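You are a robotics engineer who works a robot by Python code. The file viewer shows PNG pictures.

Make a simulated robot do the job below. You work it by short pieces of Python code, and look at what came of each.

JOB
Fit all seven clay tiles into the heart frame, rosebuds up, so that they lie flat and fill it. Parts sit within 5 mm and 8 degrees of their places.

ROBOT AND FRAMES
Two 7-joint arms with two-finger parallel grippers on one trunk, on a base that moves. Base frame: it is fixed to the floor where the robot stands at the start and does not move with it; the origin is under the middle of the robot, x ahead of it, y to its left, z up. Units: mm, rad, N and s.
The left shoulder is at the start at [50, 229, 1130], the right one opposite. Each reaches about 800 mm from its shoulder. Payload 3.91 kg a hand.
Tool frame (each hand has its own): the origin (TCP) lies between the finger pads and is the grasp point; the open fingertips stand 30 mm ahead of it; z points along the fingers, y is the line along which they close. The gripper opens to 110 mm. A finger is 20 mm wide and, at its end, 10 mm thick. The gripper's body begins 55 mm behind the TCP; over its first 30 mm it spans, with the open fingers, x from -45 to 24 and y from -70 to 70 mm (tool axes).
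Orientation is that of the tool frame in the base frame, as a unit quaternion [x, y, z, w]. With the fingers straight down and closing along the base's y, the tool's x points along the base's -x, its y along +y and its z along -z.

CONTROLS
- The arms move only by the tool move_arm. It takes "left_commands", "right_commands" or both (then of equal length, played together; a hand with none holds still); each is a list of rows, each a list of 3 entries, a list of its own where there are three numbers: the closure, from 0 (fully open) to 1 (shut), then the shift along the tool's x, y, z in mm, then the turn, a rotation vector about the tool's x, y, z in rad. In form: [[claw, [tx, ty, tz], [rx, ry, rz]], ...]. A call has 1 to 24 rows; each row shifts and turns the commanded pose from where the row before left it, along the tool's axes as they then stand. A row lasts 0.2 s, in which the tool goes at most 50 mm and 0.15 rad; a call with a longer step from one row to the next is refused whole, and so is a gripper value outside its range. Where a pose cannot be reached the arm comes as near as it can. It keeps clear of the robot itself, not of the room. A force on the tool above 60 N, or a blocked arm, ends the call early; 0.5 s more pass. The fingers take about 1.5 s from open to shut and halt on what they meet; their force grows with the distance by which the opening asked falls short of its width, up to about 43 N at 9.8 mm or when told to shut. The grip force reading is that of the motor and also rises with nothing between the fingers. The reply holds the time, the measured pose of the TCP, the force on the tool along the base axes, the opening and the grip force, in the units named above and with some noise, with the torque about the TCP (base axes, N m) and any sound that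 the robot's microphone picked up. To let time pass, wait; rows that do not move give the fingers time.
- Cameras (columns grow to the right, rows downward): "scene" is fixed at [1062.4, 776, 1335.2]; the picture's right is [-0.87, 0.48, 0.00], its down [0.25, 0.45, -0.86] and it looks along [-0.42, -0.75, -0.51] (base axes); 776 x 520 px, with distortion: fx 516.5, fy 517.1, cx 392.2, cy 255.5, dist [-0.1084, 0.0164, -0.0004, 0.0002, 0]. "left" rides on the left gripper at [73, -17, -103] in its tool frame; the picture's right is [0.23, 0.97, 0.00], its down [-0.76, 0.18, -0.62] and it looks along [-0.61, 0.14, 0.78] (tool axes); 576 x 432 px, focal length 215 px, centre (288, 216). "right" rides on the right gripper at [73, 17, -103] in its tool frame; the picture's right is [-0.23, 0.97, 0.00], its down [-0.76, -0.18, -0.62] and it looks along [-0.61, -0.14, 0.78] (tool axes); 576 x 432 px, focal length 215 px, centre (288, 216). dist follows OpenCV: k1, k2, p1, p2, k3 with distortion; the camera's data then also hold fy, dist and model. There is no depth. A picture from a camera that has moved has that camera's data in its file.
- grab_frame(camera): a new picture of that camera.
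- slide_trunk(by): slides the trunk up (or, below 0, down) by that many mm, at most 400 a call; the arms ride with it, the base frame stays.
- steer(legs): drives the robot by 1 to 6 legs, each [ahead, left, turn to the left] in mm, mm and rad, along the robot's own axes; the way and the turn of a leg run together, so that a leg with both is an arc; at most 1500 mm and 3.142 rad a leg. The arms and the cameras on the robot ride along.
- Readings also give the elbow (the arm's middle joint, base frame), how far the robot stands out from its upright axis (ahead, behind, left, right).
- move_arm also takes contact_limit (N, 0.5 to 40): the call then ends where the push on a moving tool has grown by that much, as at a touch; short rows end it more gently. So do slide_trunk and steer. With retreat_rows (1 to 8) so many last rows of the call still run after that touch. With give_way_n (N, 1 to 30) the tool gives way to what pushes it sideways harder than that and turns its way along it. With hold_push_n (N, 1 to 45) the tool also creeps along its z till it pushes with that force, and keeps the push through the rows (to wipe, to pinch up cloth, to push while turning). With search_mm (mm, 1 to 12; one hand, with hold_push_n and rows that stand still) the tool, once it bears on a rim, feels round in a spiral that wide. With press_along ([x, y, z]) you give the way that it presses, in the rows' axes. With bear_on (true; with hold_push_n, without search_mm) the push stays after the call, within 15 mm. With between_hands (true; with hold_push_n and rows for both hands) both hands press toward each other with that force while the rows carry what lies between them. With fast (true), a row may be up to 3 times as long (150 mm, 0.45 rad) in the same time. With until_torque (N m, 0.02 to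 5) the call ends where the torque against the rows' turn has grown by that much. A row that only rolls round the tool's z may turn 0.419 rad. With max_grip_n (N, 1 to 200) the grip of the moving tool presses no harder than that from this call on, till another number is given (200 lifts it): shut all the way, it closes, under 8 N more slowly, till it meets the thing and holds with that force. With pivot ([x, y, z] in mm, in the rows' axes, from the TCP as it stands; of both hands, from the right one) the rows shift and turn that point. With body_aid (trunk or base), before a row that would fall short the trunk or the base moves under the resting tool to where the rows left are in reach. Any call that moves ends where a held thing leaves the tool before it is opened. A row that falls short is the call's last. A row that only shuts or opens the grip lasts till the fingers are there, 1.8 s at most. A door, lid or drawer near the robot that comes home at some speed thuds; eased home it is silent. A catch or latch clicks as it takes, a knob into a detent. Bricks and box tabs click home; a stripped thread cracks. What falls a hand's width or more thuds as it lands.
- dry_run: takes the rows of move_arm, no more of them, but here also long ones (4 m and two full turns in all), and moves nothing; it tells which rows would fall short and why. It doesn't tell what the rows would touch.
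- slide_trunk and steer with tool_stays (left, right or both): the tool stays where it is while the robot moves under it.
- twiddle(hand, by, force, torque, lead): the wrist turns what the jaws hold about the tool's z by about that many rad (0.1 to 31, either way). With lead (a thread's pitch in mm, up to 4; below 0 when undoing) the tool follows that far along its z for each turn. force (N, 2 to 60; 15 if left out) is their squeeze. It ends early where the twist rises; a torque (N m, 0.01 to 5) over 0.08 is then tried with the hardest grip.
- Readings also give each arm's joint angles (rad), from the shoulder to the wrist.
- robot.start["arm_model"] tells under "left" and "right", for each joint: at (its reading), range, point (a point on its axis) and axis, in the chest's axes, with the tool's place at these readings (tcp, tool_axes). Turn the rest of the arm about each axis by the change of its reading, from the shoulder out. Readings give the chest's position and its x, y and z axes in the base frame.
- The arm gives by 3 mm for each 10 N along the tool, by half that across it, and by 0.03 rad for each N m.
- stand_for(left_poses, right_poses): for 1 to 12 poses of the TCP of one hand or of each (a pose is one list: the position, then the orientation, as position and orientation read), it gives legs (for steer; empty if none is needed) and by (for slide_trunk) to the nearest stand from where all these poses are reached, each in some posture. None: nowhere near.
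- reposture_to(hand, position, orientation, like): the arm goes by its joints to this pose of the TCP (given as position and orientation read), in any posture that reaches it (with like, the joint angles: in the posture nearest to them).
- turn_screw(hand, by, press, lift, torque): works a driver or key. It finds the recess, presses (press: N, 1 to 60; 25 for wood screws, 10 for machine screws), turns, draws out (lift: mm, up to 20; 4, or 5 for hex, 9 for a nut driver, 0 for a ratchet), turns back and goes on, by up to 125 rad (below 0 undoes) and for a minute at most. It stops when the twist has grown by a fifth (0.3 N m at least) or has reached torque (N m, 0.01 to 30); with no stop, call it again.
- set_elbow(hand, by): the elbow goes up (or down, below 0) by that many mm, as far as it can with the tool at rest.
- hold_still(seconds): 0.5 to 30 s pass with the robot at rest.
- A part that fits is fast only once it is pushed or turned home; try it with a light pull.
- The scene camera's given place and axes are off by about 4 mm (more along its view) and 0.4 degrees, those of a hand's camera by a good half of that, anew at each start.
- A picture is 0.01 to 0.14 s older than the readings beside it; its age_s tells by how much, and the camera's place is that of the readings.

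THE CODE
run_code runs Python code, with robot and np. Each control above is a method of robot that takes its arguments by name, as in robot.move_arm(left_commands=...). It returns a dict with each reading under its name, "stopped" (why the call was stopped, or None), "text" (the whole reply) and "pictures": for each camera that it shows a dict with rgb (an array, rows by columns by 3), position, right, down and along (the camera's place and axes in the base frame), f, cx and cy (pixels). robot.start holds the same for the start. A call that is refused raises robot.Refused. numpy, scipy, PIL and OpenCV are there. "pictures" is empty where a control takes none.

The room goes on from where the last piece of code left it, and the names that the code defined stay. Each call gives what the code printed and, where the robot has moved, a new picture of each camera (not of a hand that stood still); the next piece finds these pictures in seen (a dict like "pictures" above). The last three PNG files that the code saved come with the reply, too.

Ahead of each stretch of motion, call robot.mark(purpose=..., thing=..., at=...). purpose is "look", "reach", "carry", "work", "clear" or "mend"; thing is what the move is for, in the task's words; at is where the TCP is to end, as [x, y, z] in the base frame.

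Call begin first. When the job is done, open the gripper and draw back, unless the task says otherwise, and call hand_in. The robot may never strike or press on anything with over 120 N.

Request:
begin()

```text
The code runs in /workdir/runs/start0.
t: 0.0
left_position: [393.3, 135.9, 1126.3]
left_orientation: [-0.001, 1.0, 0.0, 0.0]
left_contact_force: [0.6, -0.4, 0.1]
left_torque: [0.05, -0.01, 0.0]
left_width: 110.1
left_grasp_force: 0.1
left_joint angles: [1.939, 0.656, -1.414, 1.838, -1.175, 1.848, -1.88]
left_elbow: [289.2, 402.2, 1227.7]
right_position: [365.6, -200.6, 1122.1]
right_orientation: [0.0, 1.0, 0.0, 0.001]
right_contact_force: [-1.2, -0.3, 0.2]
right_torque: [0.0, -0.04, -0.01]
right_width: 110.3
right_grasp_force: 0.1
right_joint angles: [1.759, 0.85, -1.161, 1.991, -1.203, 2.011, -1.89]
right_elbow: [262.4, -447.0, 1179.8]
trunk travel left (down, up): [-350.0, 153.0]
robot x, y, heading: [3.3, -0.8, -0.003]
stands out: [439.0, 295.0, 465.0, 518.0]
chest position: [0.1, 0.7, 1129.5]
chest axes: [[1.0, 0.0, 0.0], [0.0, 1.0, 0.0], [0.0, 0.0, 1.0]]
at 0 s; pictures: scene, right, left
```

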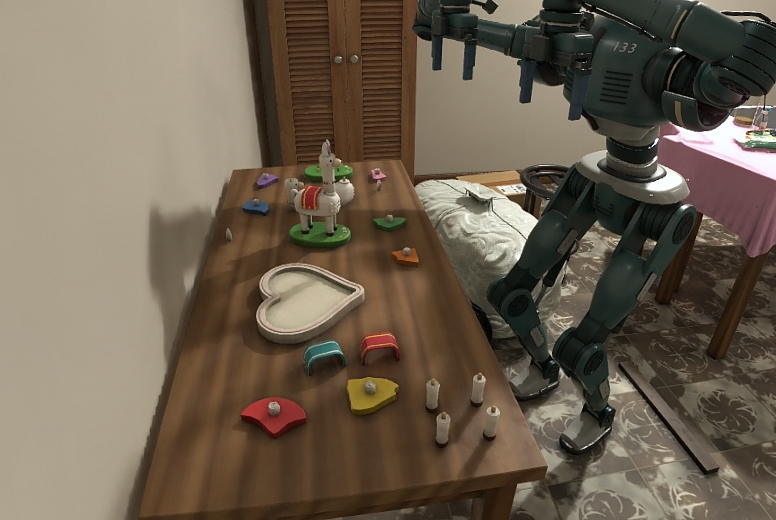

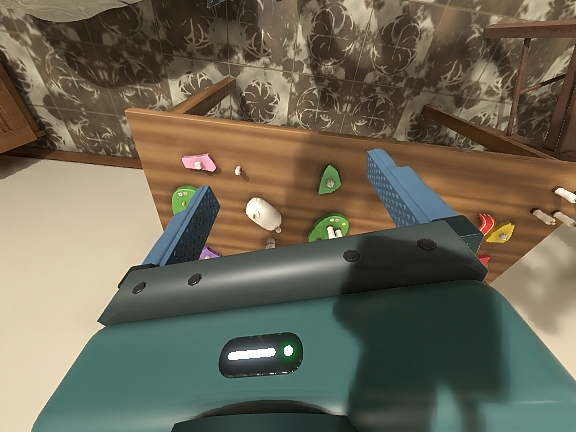

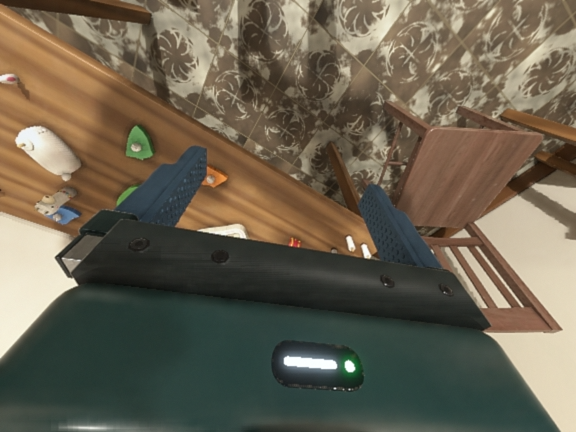

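```python
from PIL import Image
import cv2, json
s=robot.start
print(s.keys())
for k,v in s['pictures'].items():
    print(k,{a:b for a,b in v.items() if a!='rgb'})
print(s['arm_model'])
print(s['text'])
im=s['pictures']['scene']['rgb']
Image.fromarray(im).crop((200,130,520,330)).resize((1280,800),Image.LANCZOS).save('a.png')
Image.fromarray(im).crop((200,250,520,470)).resize((1280,880),Image.LANCZOS).save('b.png')
```

```text
dict_keys(['stopped', 'text', 't', 'left_position', 'left_orientation', 'left_contact_force', 'left_torque', 'left_width', 'left_grasp_force', 'left_joint angles', 'left_elbow', 'right_position', 'right_orientation', 'right_contact_force', 'right_torque', 'right_width', 'right_grasp_force', 'right_joint angles', 'right_elbow', 'trunk travel left (down, up)', 'robot x, y, heading', 'stands out', 'chest position', 'chest axes', 'pictures', 'arm_model'])
scene {'position': array([1062.4,  776. , 1335.2]), 'right': array([-0.8746,  0.4849,  0.    ]), 'down': array([ 0.2475,  0.4463, -0.86  ]), 'along': array([-0.417 , -0.7521, -0.5103]), 'f': 516.5, 'cx': 392.2, 'cy': 255.5, 'fy': 517.1, 'dist': array([-0.1084,  0.0164, -0.0004,  0.0002,  0.    ]), 'model': 'radial', 'age_s': 0.073}
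right {'position': array([ 292.3, -184.3, 1224.7]), 'right': array([0.227 , 0.9739, 0.001 ]), 'down': array([ 0.7608, -0.178 ,  0.6241]), 'along': array([ 0.608 , -0.1409, -0.7814]), 'f': 215.2, 'cx': 288.0, 'cy': 216.0, 'age_s': 0.054}
left {'position': array([ 320.6,  117. , 1227.2]), 'right': array([-0.2284,  0.9735, -0.0011]), 'down': array([0.761 , 0.1792, 0.6236]), 'along': array([ 0.6072,  0.1416, -0.7818]), 'f': 215.2, 'cx': 288.0, 'cy': 216.0, 'age_s': 0.024}
{'left': {'at': [1.93924, 0.65694, -1.41337, 1.83853, -1.17513, 1.84865, -1.87902], 'range': [[-1.15192, 2.96706], [-0.40143, 2.56563], [-2.56563, 2.56563], [0.03491, 2.51327], [-2.86234, 2.86234], [-2.00713, 2.00713], [-3.00197, 3.00197]], 'point': [[50.0, 164.6, 0.0], [50.0, 229.0, 0.0], [118.7, 285.8, 26.5], [289.1, 402.7, 95.7], [334.2, 322.4, 129.5], [393.9, 135.6, 185.6], [393.9, 135.6, 130.6]], 'axis': [[0.0, -1.0, 0.0], [-0.3601, 0.0, 0.9329], [-0.7387, -0.6107, -0.2851], [0.4449, -0.1241, -0.8869], [-0.2928, 0.9158, -0.275], [0.9524, 0.3047, 0.0006], [-0.0008, 0.0006, 1.0]], 'slides': [False, False, False, False, False, False, False], 'tcp': [394.0, 135.5, -4.4], 'tool_axes': [[-1.0, -0.0013, -0.0008], [-0.0013, 1.0, -0.0006], [0.0008, -0.0006, -1.0]]}, 'right': {'at': [1.75912, 0.84945, -1.15995, 1.99177, -1.20236, 2.00992, -1.88984], 'range': [[-1.15192, 2.96706], [-0.40143, 2.56563], [-2.56563, 2.56563], [0.03491, 2.51327], [-2.86234, 2.86234], [-2.00713, 2.00713], [-3.00197, 3.00197]], 'point': [[50.0, -164.6, 0.0], [50.0, -229.0, 0.0], [110.3, -298.8, 11.5], [263.1, -449.7, 48.8], [307.1, -375.9, 96.1], [365.0, -200.6, 182.9], [365.0, -200.6, 127.9]], 'axis': [[0.0, -1.0, 0.0], [0.1873, 0.0, -0.9823], [0.6487, -0.751, 0.1237], [-0.4664, -0.2638, 0.8444], [0.2838, 0.8594, 0.4252], [-0.9496, 0.3136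, 0.0], [0.0, 0.0, -1.0]], 'slides': [False, False, False, False, False, False, False], 'tcp': [365.0, -200.6, -7.1], 'tool_axes': [[-1.0, 0.0, 0.0], [0.0, 1.0, 0.0], [0.0, 0.0, -1.0]]}}
t: 0.0
left_position: [393.3, 135.9, 1126.3]
left_orientation: [-0.001, 1.0, 0.0, 0.0]
left_contact_force: [0.6, -0.4, 0.1]
left_torque: [0.05, -0.01, 0.0]
left_width: 110.1
left_grasp_force: 0.1
left_joint angles: [1.939, 0.656, -1.414, 1.838, -1.175, 1.848, -1.88]
left_elbow: [289.2, 402.2, 1227.7]
right_position: [365.6, -200.6, 1122.1]
right_orientation: [0.0, 1.0, 0.0, 0.001]
right_contact_force: [-1.2, -0.3, 0.2]
right_torque: [0.0, -0.04, -0.01]
right_width: 110.3
right_grasp_force: 0.1
right_joint angles: [1.759, 0.85, -1.161, 1.991, -1.203, 2.011, -1.89]
right_elbow: [262.4, -447.0, 1179.8]
trunk travel left (down, up): [-350.0, 153.0]
robot x, y, heading: [3.3, -0.8, -0.003]
stands out: [439.0, 295.0, 465.0, 518.0]
chest position: [0.1, 0.7, 1129.5]
chest axes: [[1.0, 0.0, 0.0], [0.0, 1.0, 0.0], [0.0, 0.0, 1.0]]
at 0 s; pictures: a.png, b.png
```

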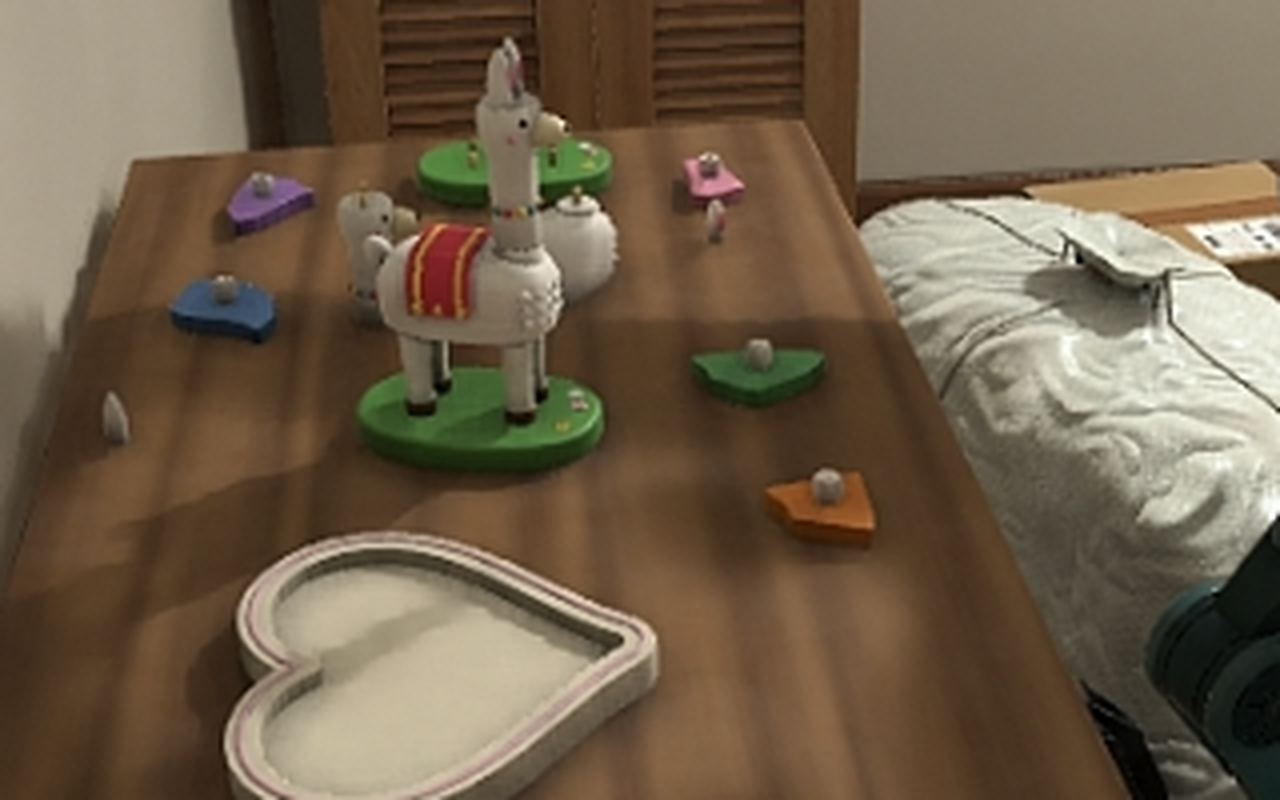

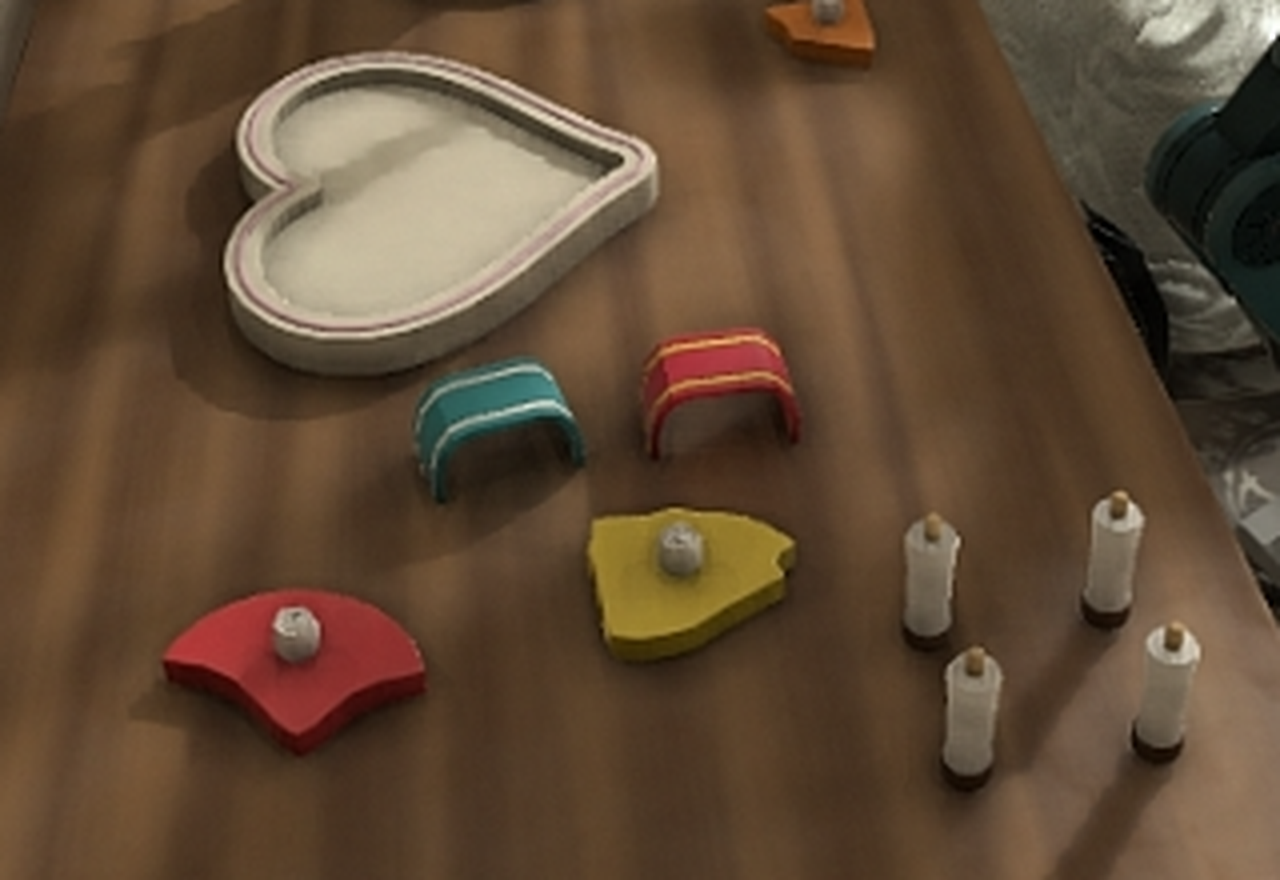

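```python
from scipy.spatial.transform import Rotation as Rot
def camK(c):
    return np.array([[c['f'],0,c['cx']],[0,c.get('fy',c['f']),c['cy']],[0,0,1.]]), np.array(c.get('dist',np.zeros(5)),float)
def camR(c):
    R=np.array([c['right'],c['down'],c['along']],float)
    u,_,vt=np.linalg.svd(R); return u@vt
def rays(c,px):
    K,D=camK(c); px=np.asarray(px,float).reshape(-1,1,2)
    n=cv2.undistortPointsIter(px,K,D,None,None,(cv2.TERM_CRITERIA_COUNT|cv2.TERM_CRITERIA_EPS,50,1e-9)).reshape(-1,2)
    d=np.c_[n,np.ones(len(n))]@camR(c)
    return d/np.linalg.norm(d,axis=1,keepdims=True)
def onz(c,px,z):
    d=rays(c,px); p=np.array(c['position'],float)
    t=(z-p[2])/d[:,2]
    return p+d*t[:,None]
def proj(c,P):
    P=np.asarray(P,float).reshape(-1,3)
    K,D=camK(c); X=(P-np.array(c['position']))@camR(c).T
    x=X[:,0]/X[:,2]; y=X[:,1]/X[:,2]; r2=x*x+y*y
    k=1+D[0]*r2+D[1]*r2*r2+D[4]*r2**3
    xd=x*k+2*D[2]*x*y+D[3]*(r2+2*x*x); yd=y*k+D[2]*(r2+2*y*y)+2*D[3]*x*y
    return np.c_[K[0,0]*xd+K[0,2],K[1,1]*yd+K[1,2]]
def tri(obs):
    A=np.zeros((3,3));b=np.zeros(3)
    for c,px in obs:
        d=rays(c,px)[0];M=np.eye(3)-np.outer(d,d);A+=M;b+=M@np.array(c['position'])
    P=np.linalg.solve(A,b)
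    return P,[np.round(proj(c,P)[0]-px,1) for c,px in obs]
def grab(cam,n=8):
    fs=[robot.grab_frame(camera=cam)['pictures'][cam] for i in range(n)]
    c=dict(fs[-1]); c['rgb']=np.mean([f['rgb'].astype(np.float32) for f in fs],axis=0)
    for k in ['position','right','down','along']:
        c[k]=np.mean([f[k] for f in fs],axis=0)
    return c
def crop(c,box,sc,name,grid=False):
    im=np.clip(c['rgb'],0,255).astype(np.uint8)
    x0,y0,x1,y1=box
    o=cv2.resize(im[y0:y1,x0:x1],None,fx=sc,fy=sc,interpolation=cv2.INTER_CUBIC)
    Image.fromarray(o).save(name)
S0=grab('scene',12);L0=grab('left',6);R0=grab('right',6)
print(S0['position'],L0['position'],R0['position'])
crop(R0,(110,90,410,290),4,'a.png')
crop(L0,(0,60,300,260),4,'b.png')
crop(R0,(426,150,576,290),6,'c.png')
```

```text
[1062.4  776.  1335.2] [ 320.6  117.  1227.2] [ 292.3 -184.3 1224.7]
at 0 s; pictures: a.png, b.png, c.png
```

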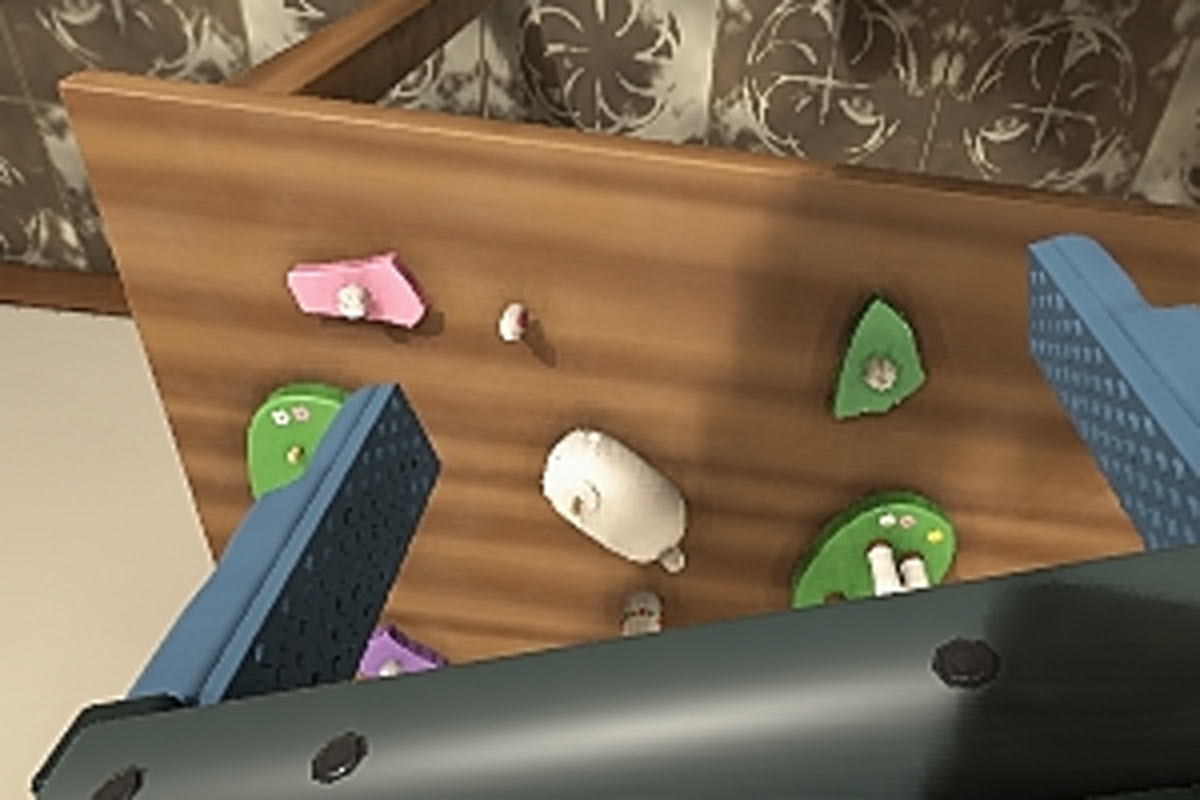

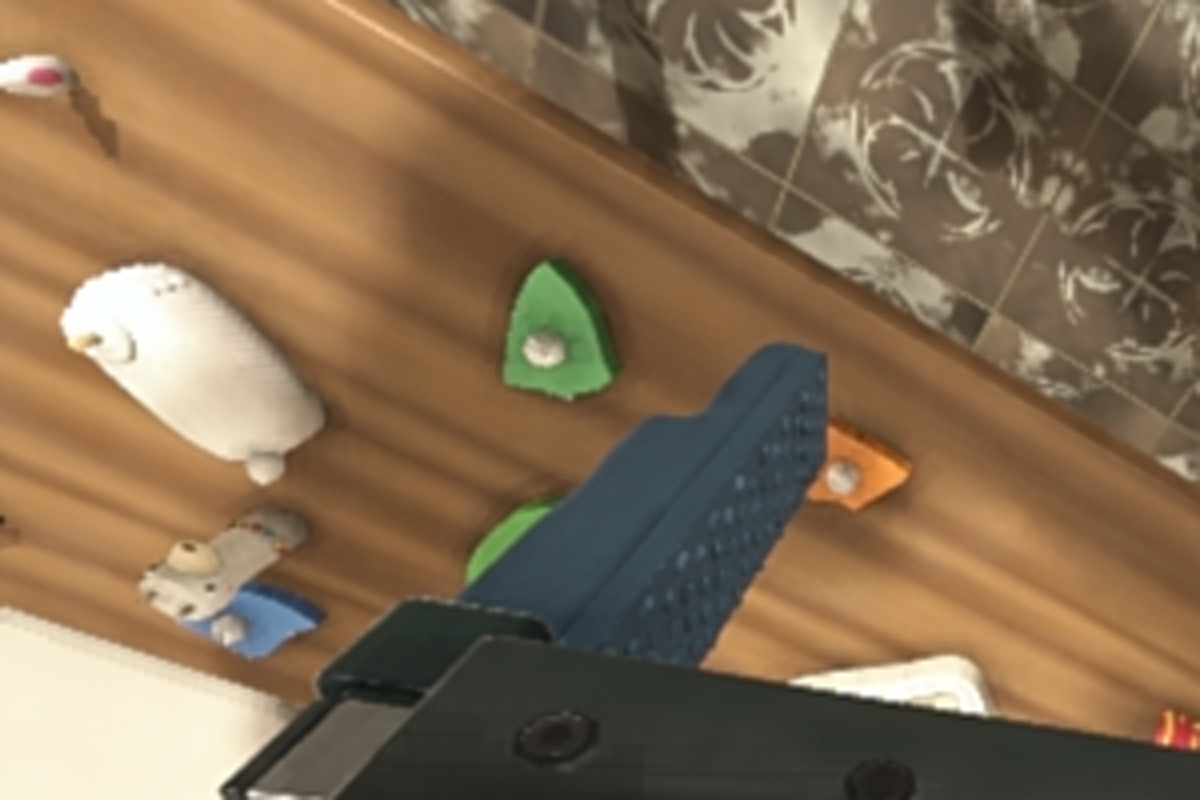

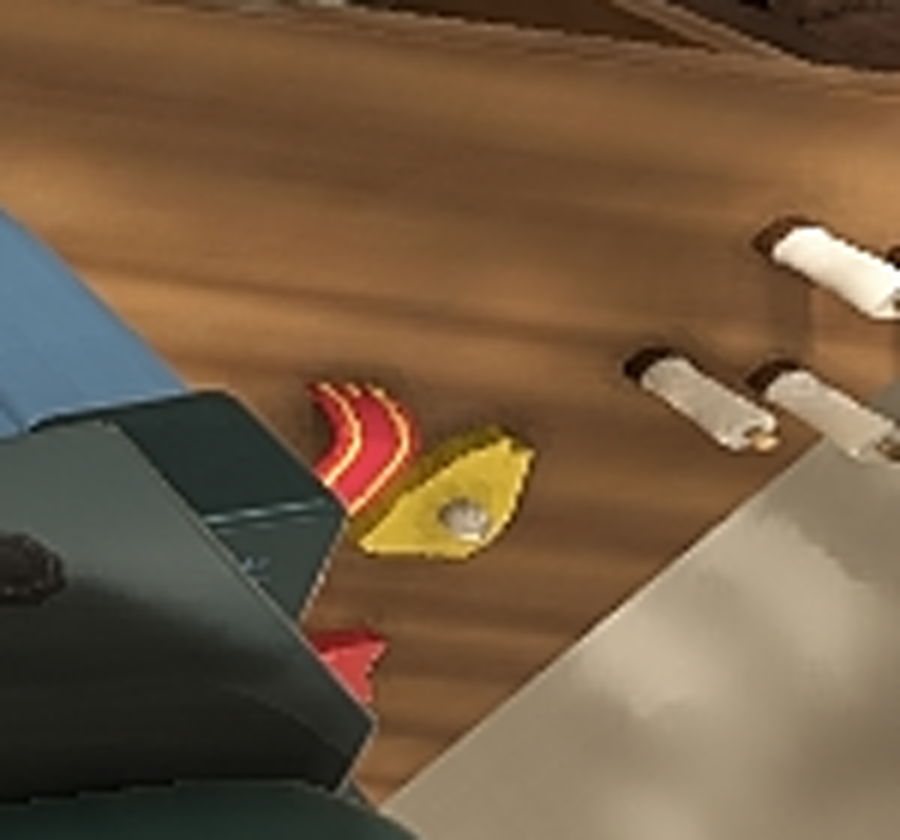

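```python
def cp(box0,sc,p): return np.array([box0[0]+(p[0]+.5)/sc-.5, box0[1]+(p[1]+.5)/sc-.5])
g=[(S0,cp((200,130),4,(759,354))),(R0,cp((110,90),4,(880,374))),(L0,cp((0,60),4,(545,349)))]
print('green',tri(g))
print('pink',tri([(S0,cp((200,130),4,(709,165))),(R0,cp((110,90),4,(353,301)))]))
print('orange',tri([(S0,cp((200,130),4,(827,486))),(L0,cp((0,60),4,(842,478)))]))
print('blue',tri([(S0,cp((200,130),4,(224,290))),(L0,cp((0,60),4,(228,629)))]))
print('yellow',tri([(S0,cp((200,250),4,(681,549))),(R0,cp((426,150),6,(465,518)))]))
print('purple',tri([(S0,cp((200,130),4,(262,185))),(R0,cp((110,90),4,(391,668)))]))
print('table corner',tri([(S0,cp((200,130),4,(805,121))),(R0,cp((110,90),4,(62,82)))]))
print('green tip',tri([(S0,cp((200,130),4,(825,353))),(R0,cp((110,90),4,(877,298))),(L0,cp((0,60),4,(547,261)))]))
```

```text
green (array([ 551.4179841 , -149.19658519,  802.67946659]), [array([2.1, 1.7]), array([-0.3,  0.5]), array([-2.2,  1.4])])
pink (array([ 445.3922899 , -415.71683461,  807.46612595]), [array([1.5, 1. ]), array([-0.9,  2.2])])
orange (array([592.73127484,  -2.76499367, 802.46334827]), [array([2.1, 1.6]), array([-2. ,  1.4])])
blue (array([ 797.27420141, -387.57109858,  800.91425024]), [array([1.3, 2.3]), array([-2.7,  1.7])])
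yellow (array([828.7694435 , 295.10277159, 799.17270613]), [array([2.1, 0.7]), array([-0.9,  0.9])])
purple (array([ 726.0437882 , -535.85987809,  802.69508704]), [array([1.9, 2.4]), array([-1.2,  2.6])])
table corner (array([ 319.5811879 , -503.25006418,  789.90106508]), [array([1.1, 0.6]), array([-0.6,  1.9])])
green tip (array([ 509.29449152, -145.00713904,  794.77039469]), [array([2.3, 1.8]), array([-0.3,  0.6]), array([-2.5,  1.5])])
at 0 s; pictures: none, as the robot has not moved
```

```python
def ortho(c,z,xr,yr,res):
    # image: up = +x, left = +y
    xs=np.arange(xr[1],xr[0],-res); ys=np.arange(yr[1],yr[0],-res)
    X,Y=np.meshgrid(xs,ys,indexing='ij')
    P=np.c_[X.ravel(),Y.ravel(),np.full(X.size,z)]
    uv=proj(c,P).astype(np.float32).reshape(X.shape+(2,))
    dep=((P-c['position'])@np.array(c['along'])).reshape(X.shape)
    uv[dep<1]=-100
    return cv2.remap(np.asarray(c['rgb'],np.float32),uv[...,0],uv[...,1],cv2.INTER_CUBIC)
def gridon(o,xr,yr,res,step=50):
    o=np.clip(o,0,255).astype(np.uint8).copy()
    for x in np.arange(np.ceil(xr[0]/step)*step,xr[1],step):
        r=int(round((xr[1]-x)/res)); cv2.line(o,(0,r),(8,r),(255,255,0),1); cv2.putText(o,str(int(x)),(10,r+4),0,0.4,(255,255,0),1)
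        for y in np.arange(np.ceil(yr[0]/step)*step,yr[1],step):
            cc=int(round((yr[1]-y)/res)); cv2.circle(o,(cc,r),1,(0,255,255),-1)
    for y in np.arange(np.ceil(yr[0]/step)*step,yr[1],step):
        cc=int(round((yr[1]-y)/res)); cv2.putText(o,str(int(y)),(cc-12,14),0,0.4,(255,255,0),1)
    return o
xr=(250,1150);yr=(-750,600)
Image.fromarray(gridon(ortho(S0,787,xr,yr,1.),xr,yr,1.,100)).save('a.png')
xr=(520,1060);yr=(-200,450)
Image.fromarray(gridon(ortho(S0,787,xr,yr,.5),xr,yr,.5,50)).save('b.png')
```

```text
at 0 s; pictures: a.png, b.png
```

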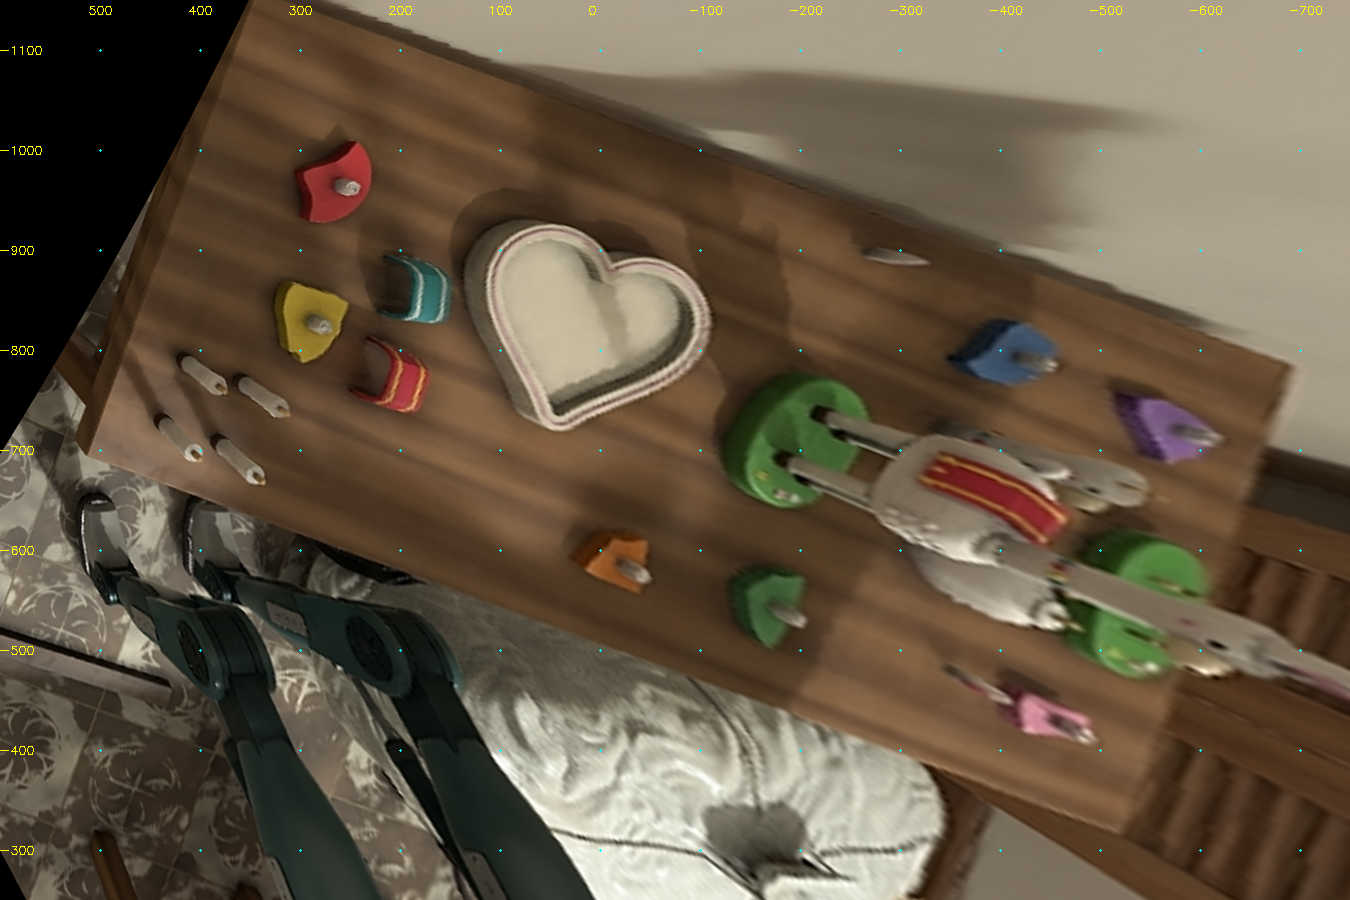

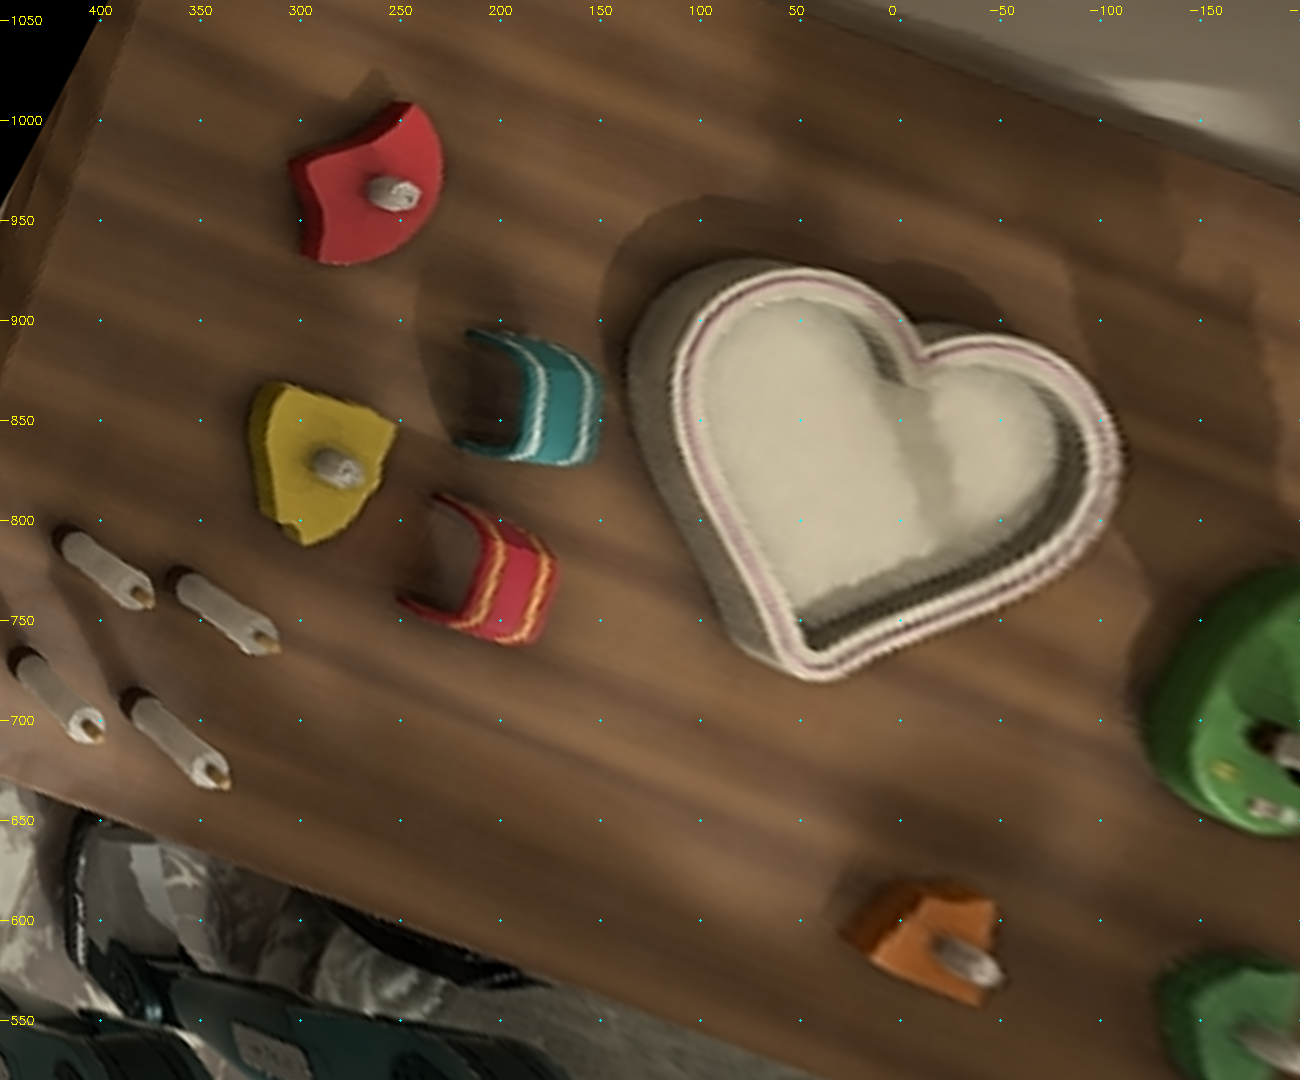

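```python
xr=(-900,1200);yr=(-1400,1200)
for n,c in (('a',S0),('b',L0),('c',R0)):
    Image.fromarray(gridon(ortho(c,0,xr,yr,2.),xr,yr,2.,200)).save(n+'.png')
```

```text
at 0 s; pictures: a.png, b.png, c.png
```

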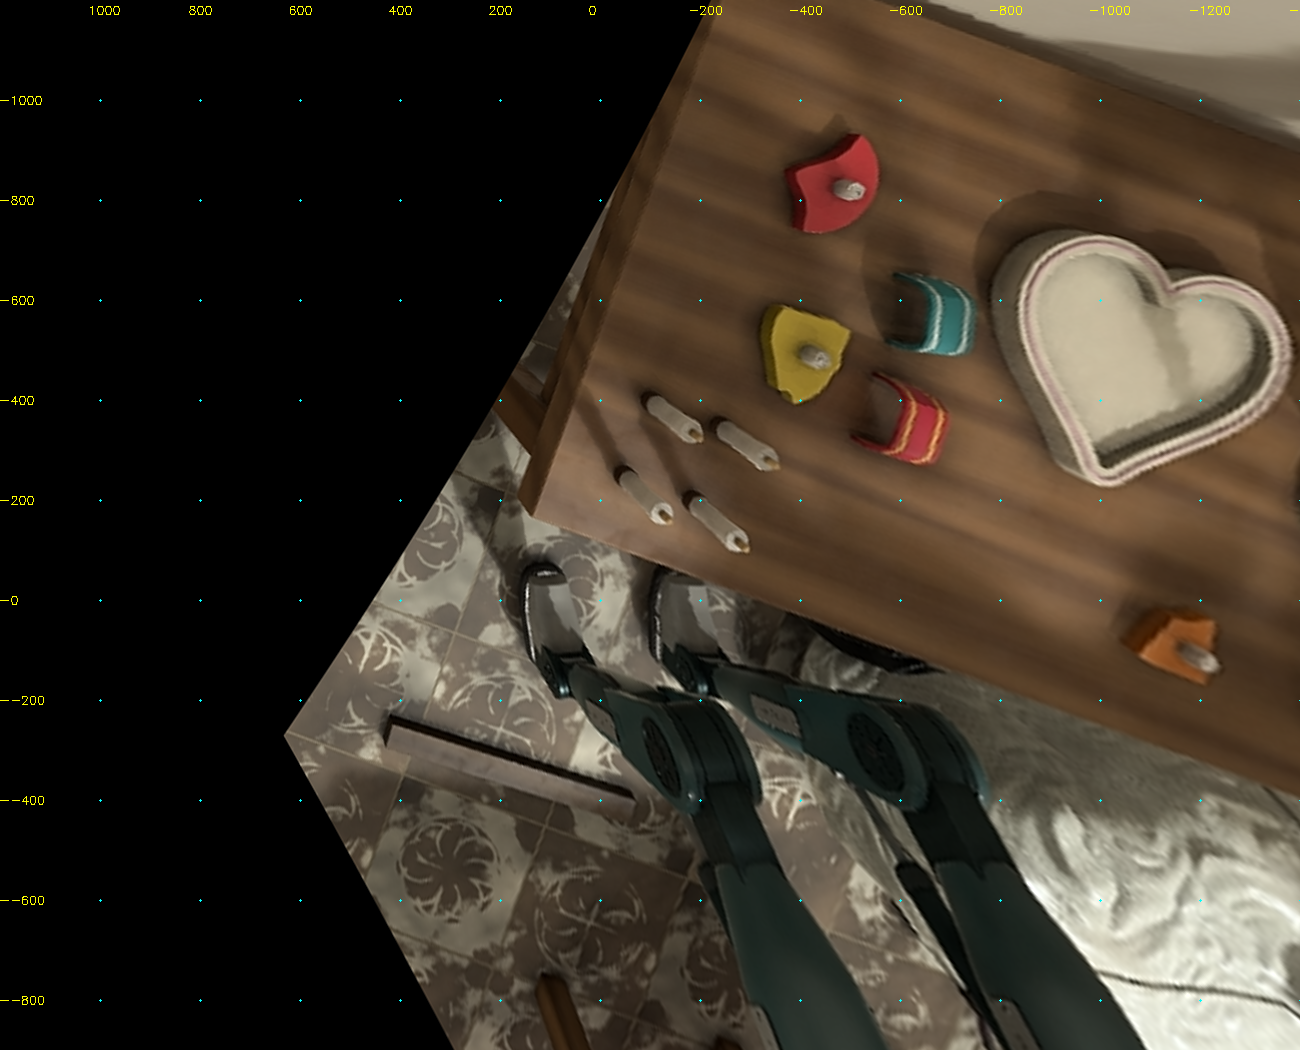

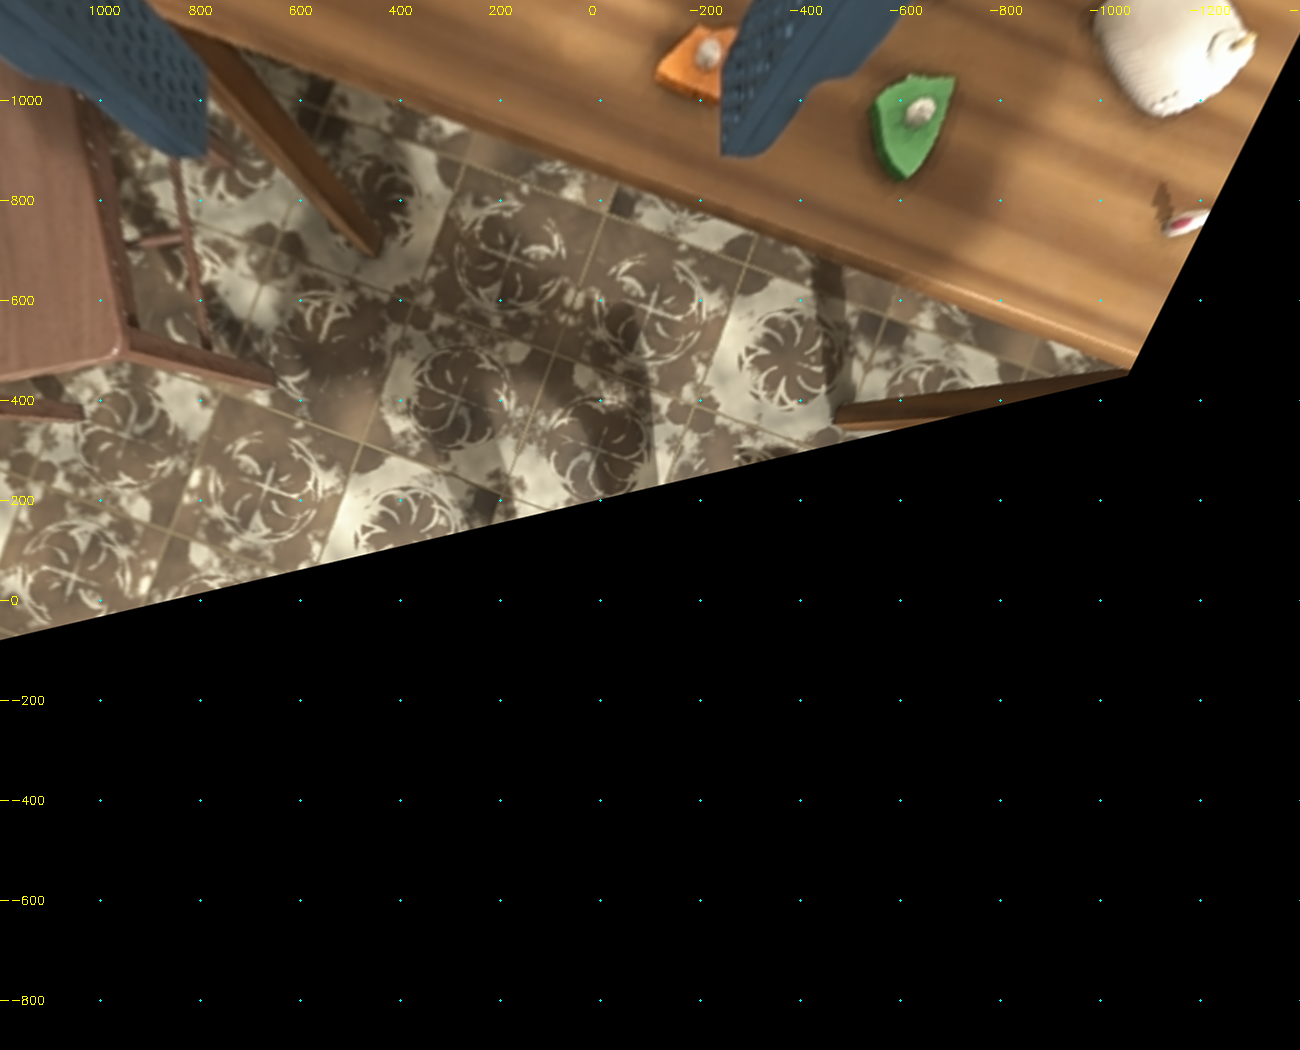

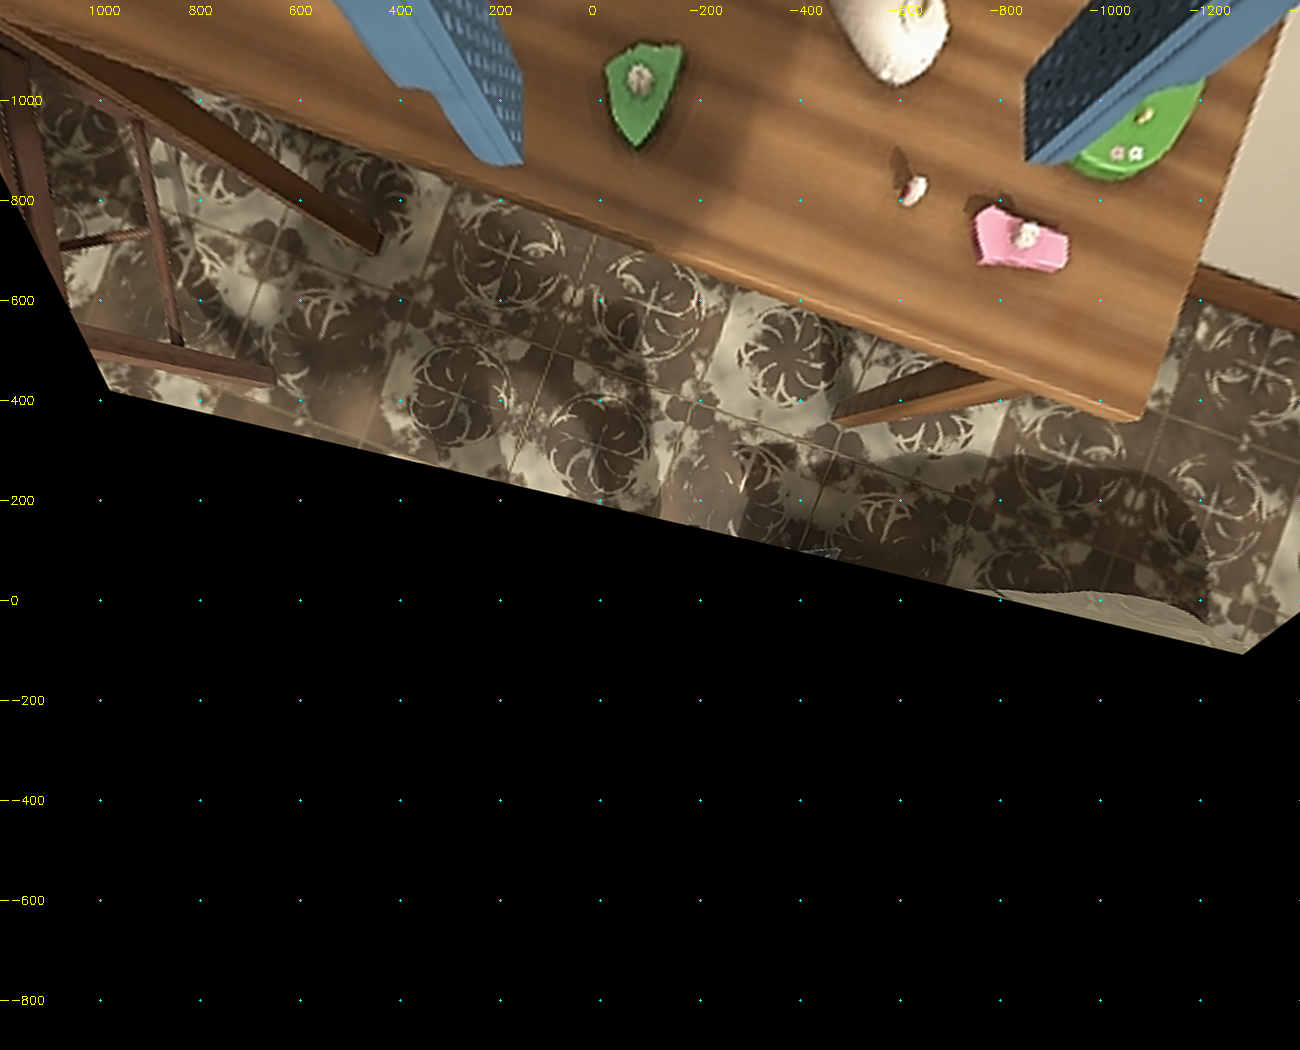

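```python
print('green LR',tri(g[1:]))
print('green tip LR',tri([(R0,cp((110,90),4,(877,298))),(L0,cp((0,60),4,(547,261)))]))
print('green c LR',tri([(R0,cp((110,90),4,(835,418))),(L0,cp((0,60),4,(503,384)))]))
print('green c LR',tri([(R0,cp((110,90),4,(926,378))),(L0,cp((0,60),4,(613,383)))]))
T0={'red':(968,265),'yellow':(829,293),'orange':(592,-3),'green':(551,-149),'pink':(445,-416),'blue':(797,-388),'purple':(726,-536)}
def panel(items,z,half=65,res=.4,cols=3):
    ims=[]
    for name,c,(x,y) in items:
        o=np.clip(ortho(c,z,(x-half,x+half),(y-half,y+half),res),0,255).astype(np.uint8).copy()
        cv2.putText(o,name,(5,15),0,.5,(255,255,255),1); ims.append(o)
    while len(ims)%cols: ims.append(np.zeros_like(ims[0]))
    return np.vstack([np.hstack(ims[i:i+cols]) for i in range(0,len(ims),cols)])
items=[(k+' S',S0,v) for k,v in T0.items()]+[('green R',R0,T0['green']),('green L',L0,T0['green']),('pink R',R0,T0['pink']),('orange L',L0,T0['orange']),('blue L',L0,T0['blue'])]
Image.fromarray(panel(items,792,cols=4)).save('a.png')
```

```text
green LR (array([ 551.51070654, -147.87468513,  797.90965582]), [array([-0. , -0.6]), array([-0.1,  0.7])])
green tip LR (array([ 509.21603666, -143.5427981 ,  789.14983926]), [array([-0. , -0.7]), array([-0.1,  0.8])])
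green c LR (array([ 579.42293146, -176.72396011,  792.09213002]), [array([-0. , -0.4]), array([-0.1,  0.4])])
green c LR (array([ 566.81916651, -121.4899567 ,  788.8722919 ]), [array([-0. , -0.2]), array([-0. ,  0.2])])
at 0 s; pictures: a.png
```

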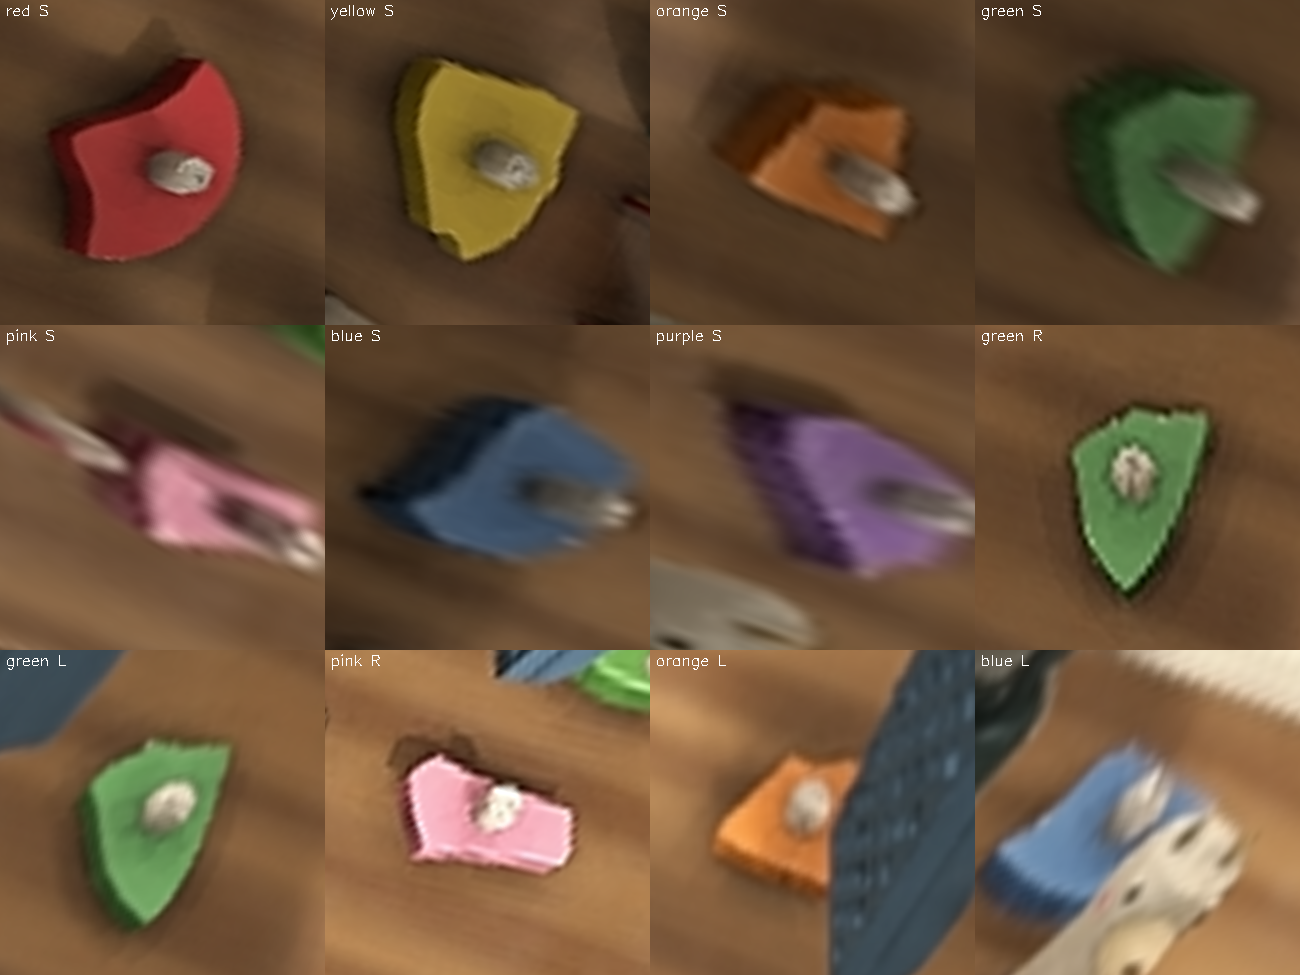

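```python
def ony(c,px,y):
    d=rays(c,px); p=np.array(c['position'],float); t=(y-p[1])/d[:,1]; return p+d*t[:,None]
print('left knee front',ony(S0,[(553,352)],130))
print('right knee front',ony(S0,[(489,297)],-130))
print('pelvis front',ony(S0,[(577,163),(575,185),(566,215)],0))
print('chest front',ony(S0,[(560,90),(570,120)],0))
print('llama top',ony(S0,[(327,140)],-185), 'front feet',onz(S0,[(330,234),(305,232)],792))
print('head2',ony(S0,[(291,177)],-330), onz(S0,[(292,211)],778))
print('edge',onz(S0,[(546,468),(402,160),(233,170),(466,300)],778))
print('edgeR',onz(R0,[(125.3,110.3),(400,143)],778))
crop(S0,(460,0,776,480),3,'a.png')
```

```text
left knee front [[250.71623706 130.         489.81022128]]
right knee front [[ 247.97471116 -130.          494.70863446]]
pelvis front [[140.38366229   0.         917.1319784 ]
 [133.49998658   0.         860.46629666]
 [146.1169549    0.         783.79983621]]
chest front [[ 232.14502698    0.         1094.26366775]
 [ 187.58329134    0.         1024.83293412]]
llama top [[ 682.40714832 -185.         1002.06939889]] front feet [[ 694.01201274 -173.2605518   792.        ]
 [ 739.40511896 -209.38028996  792.        ]]
head2 [[ 721.5296664  -330.          877.67733727]] [[ 720.00714919 -355.43981248  778.        ]]
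edge [[ 692.52391336  511.71459385  778.        ]
 [ 301.04204221 -534.86784378  778.        ]
 [ 780.59619692 -712.53757209  778.        ]
 [ 565.81048928  162.05244753  778.        ]]
edgeR [[ 318.01220257 -508.36584659  778.        ]
 [ 502.94734145    7.57747855  778.        ]]
at 0 s; pictures: a.png
```

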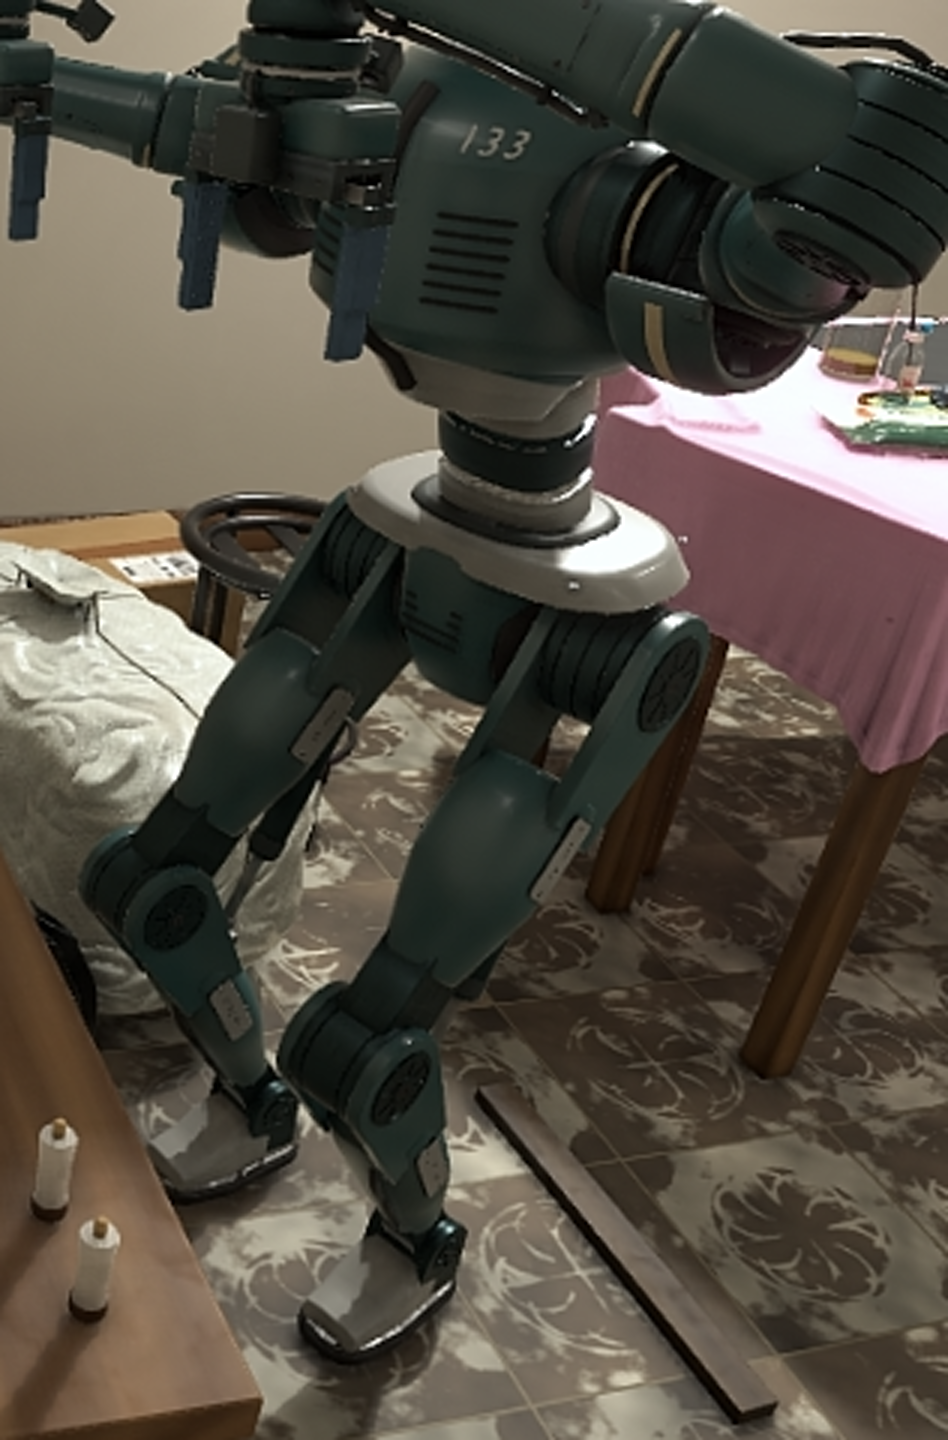

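```python
print('thigh',ony(S0,[(460+450/3,790/3),(460+395/3,910/3),(460+500/3,680/3)],130))
xr=(700,960);yr=(-130,150)
Image.fromarray(gridon(ortho(S0,797,xr,yr,.25),xr,yr,.25,20)).save('a.png')
crop(S0,(235,165,295,225),16,'b.png')
```

```text
thigh [[112.48529157 130.         704.87725589]
 [145.65598778 130.         599.97588158]
 [ 83.08987826 130.         795.62011091]]
at 0 s; pictures: a.png, b.png
```

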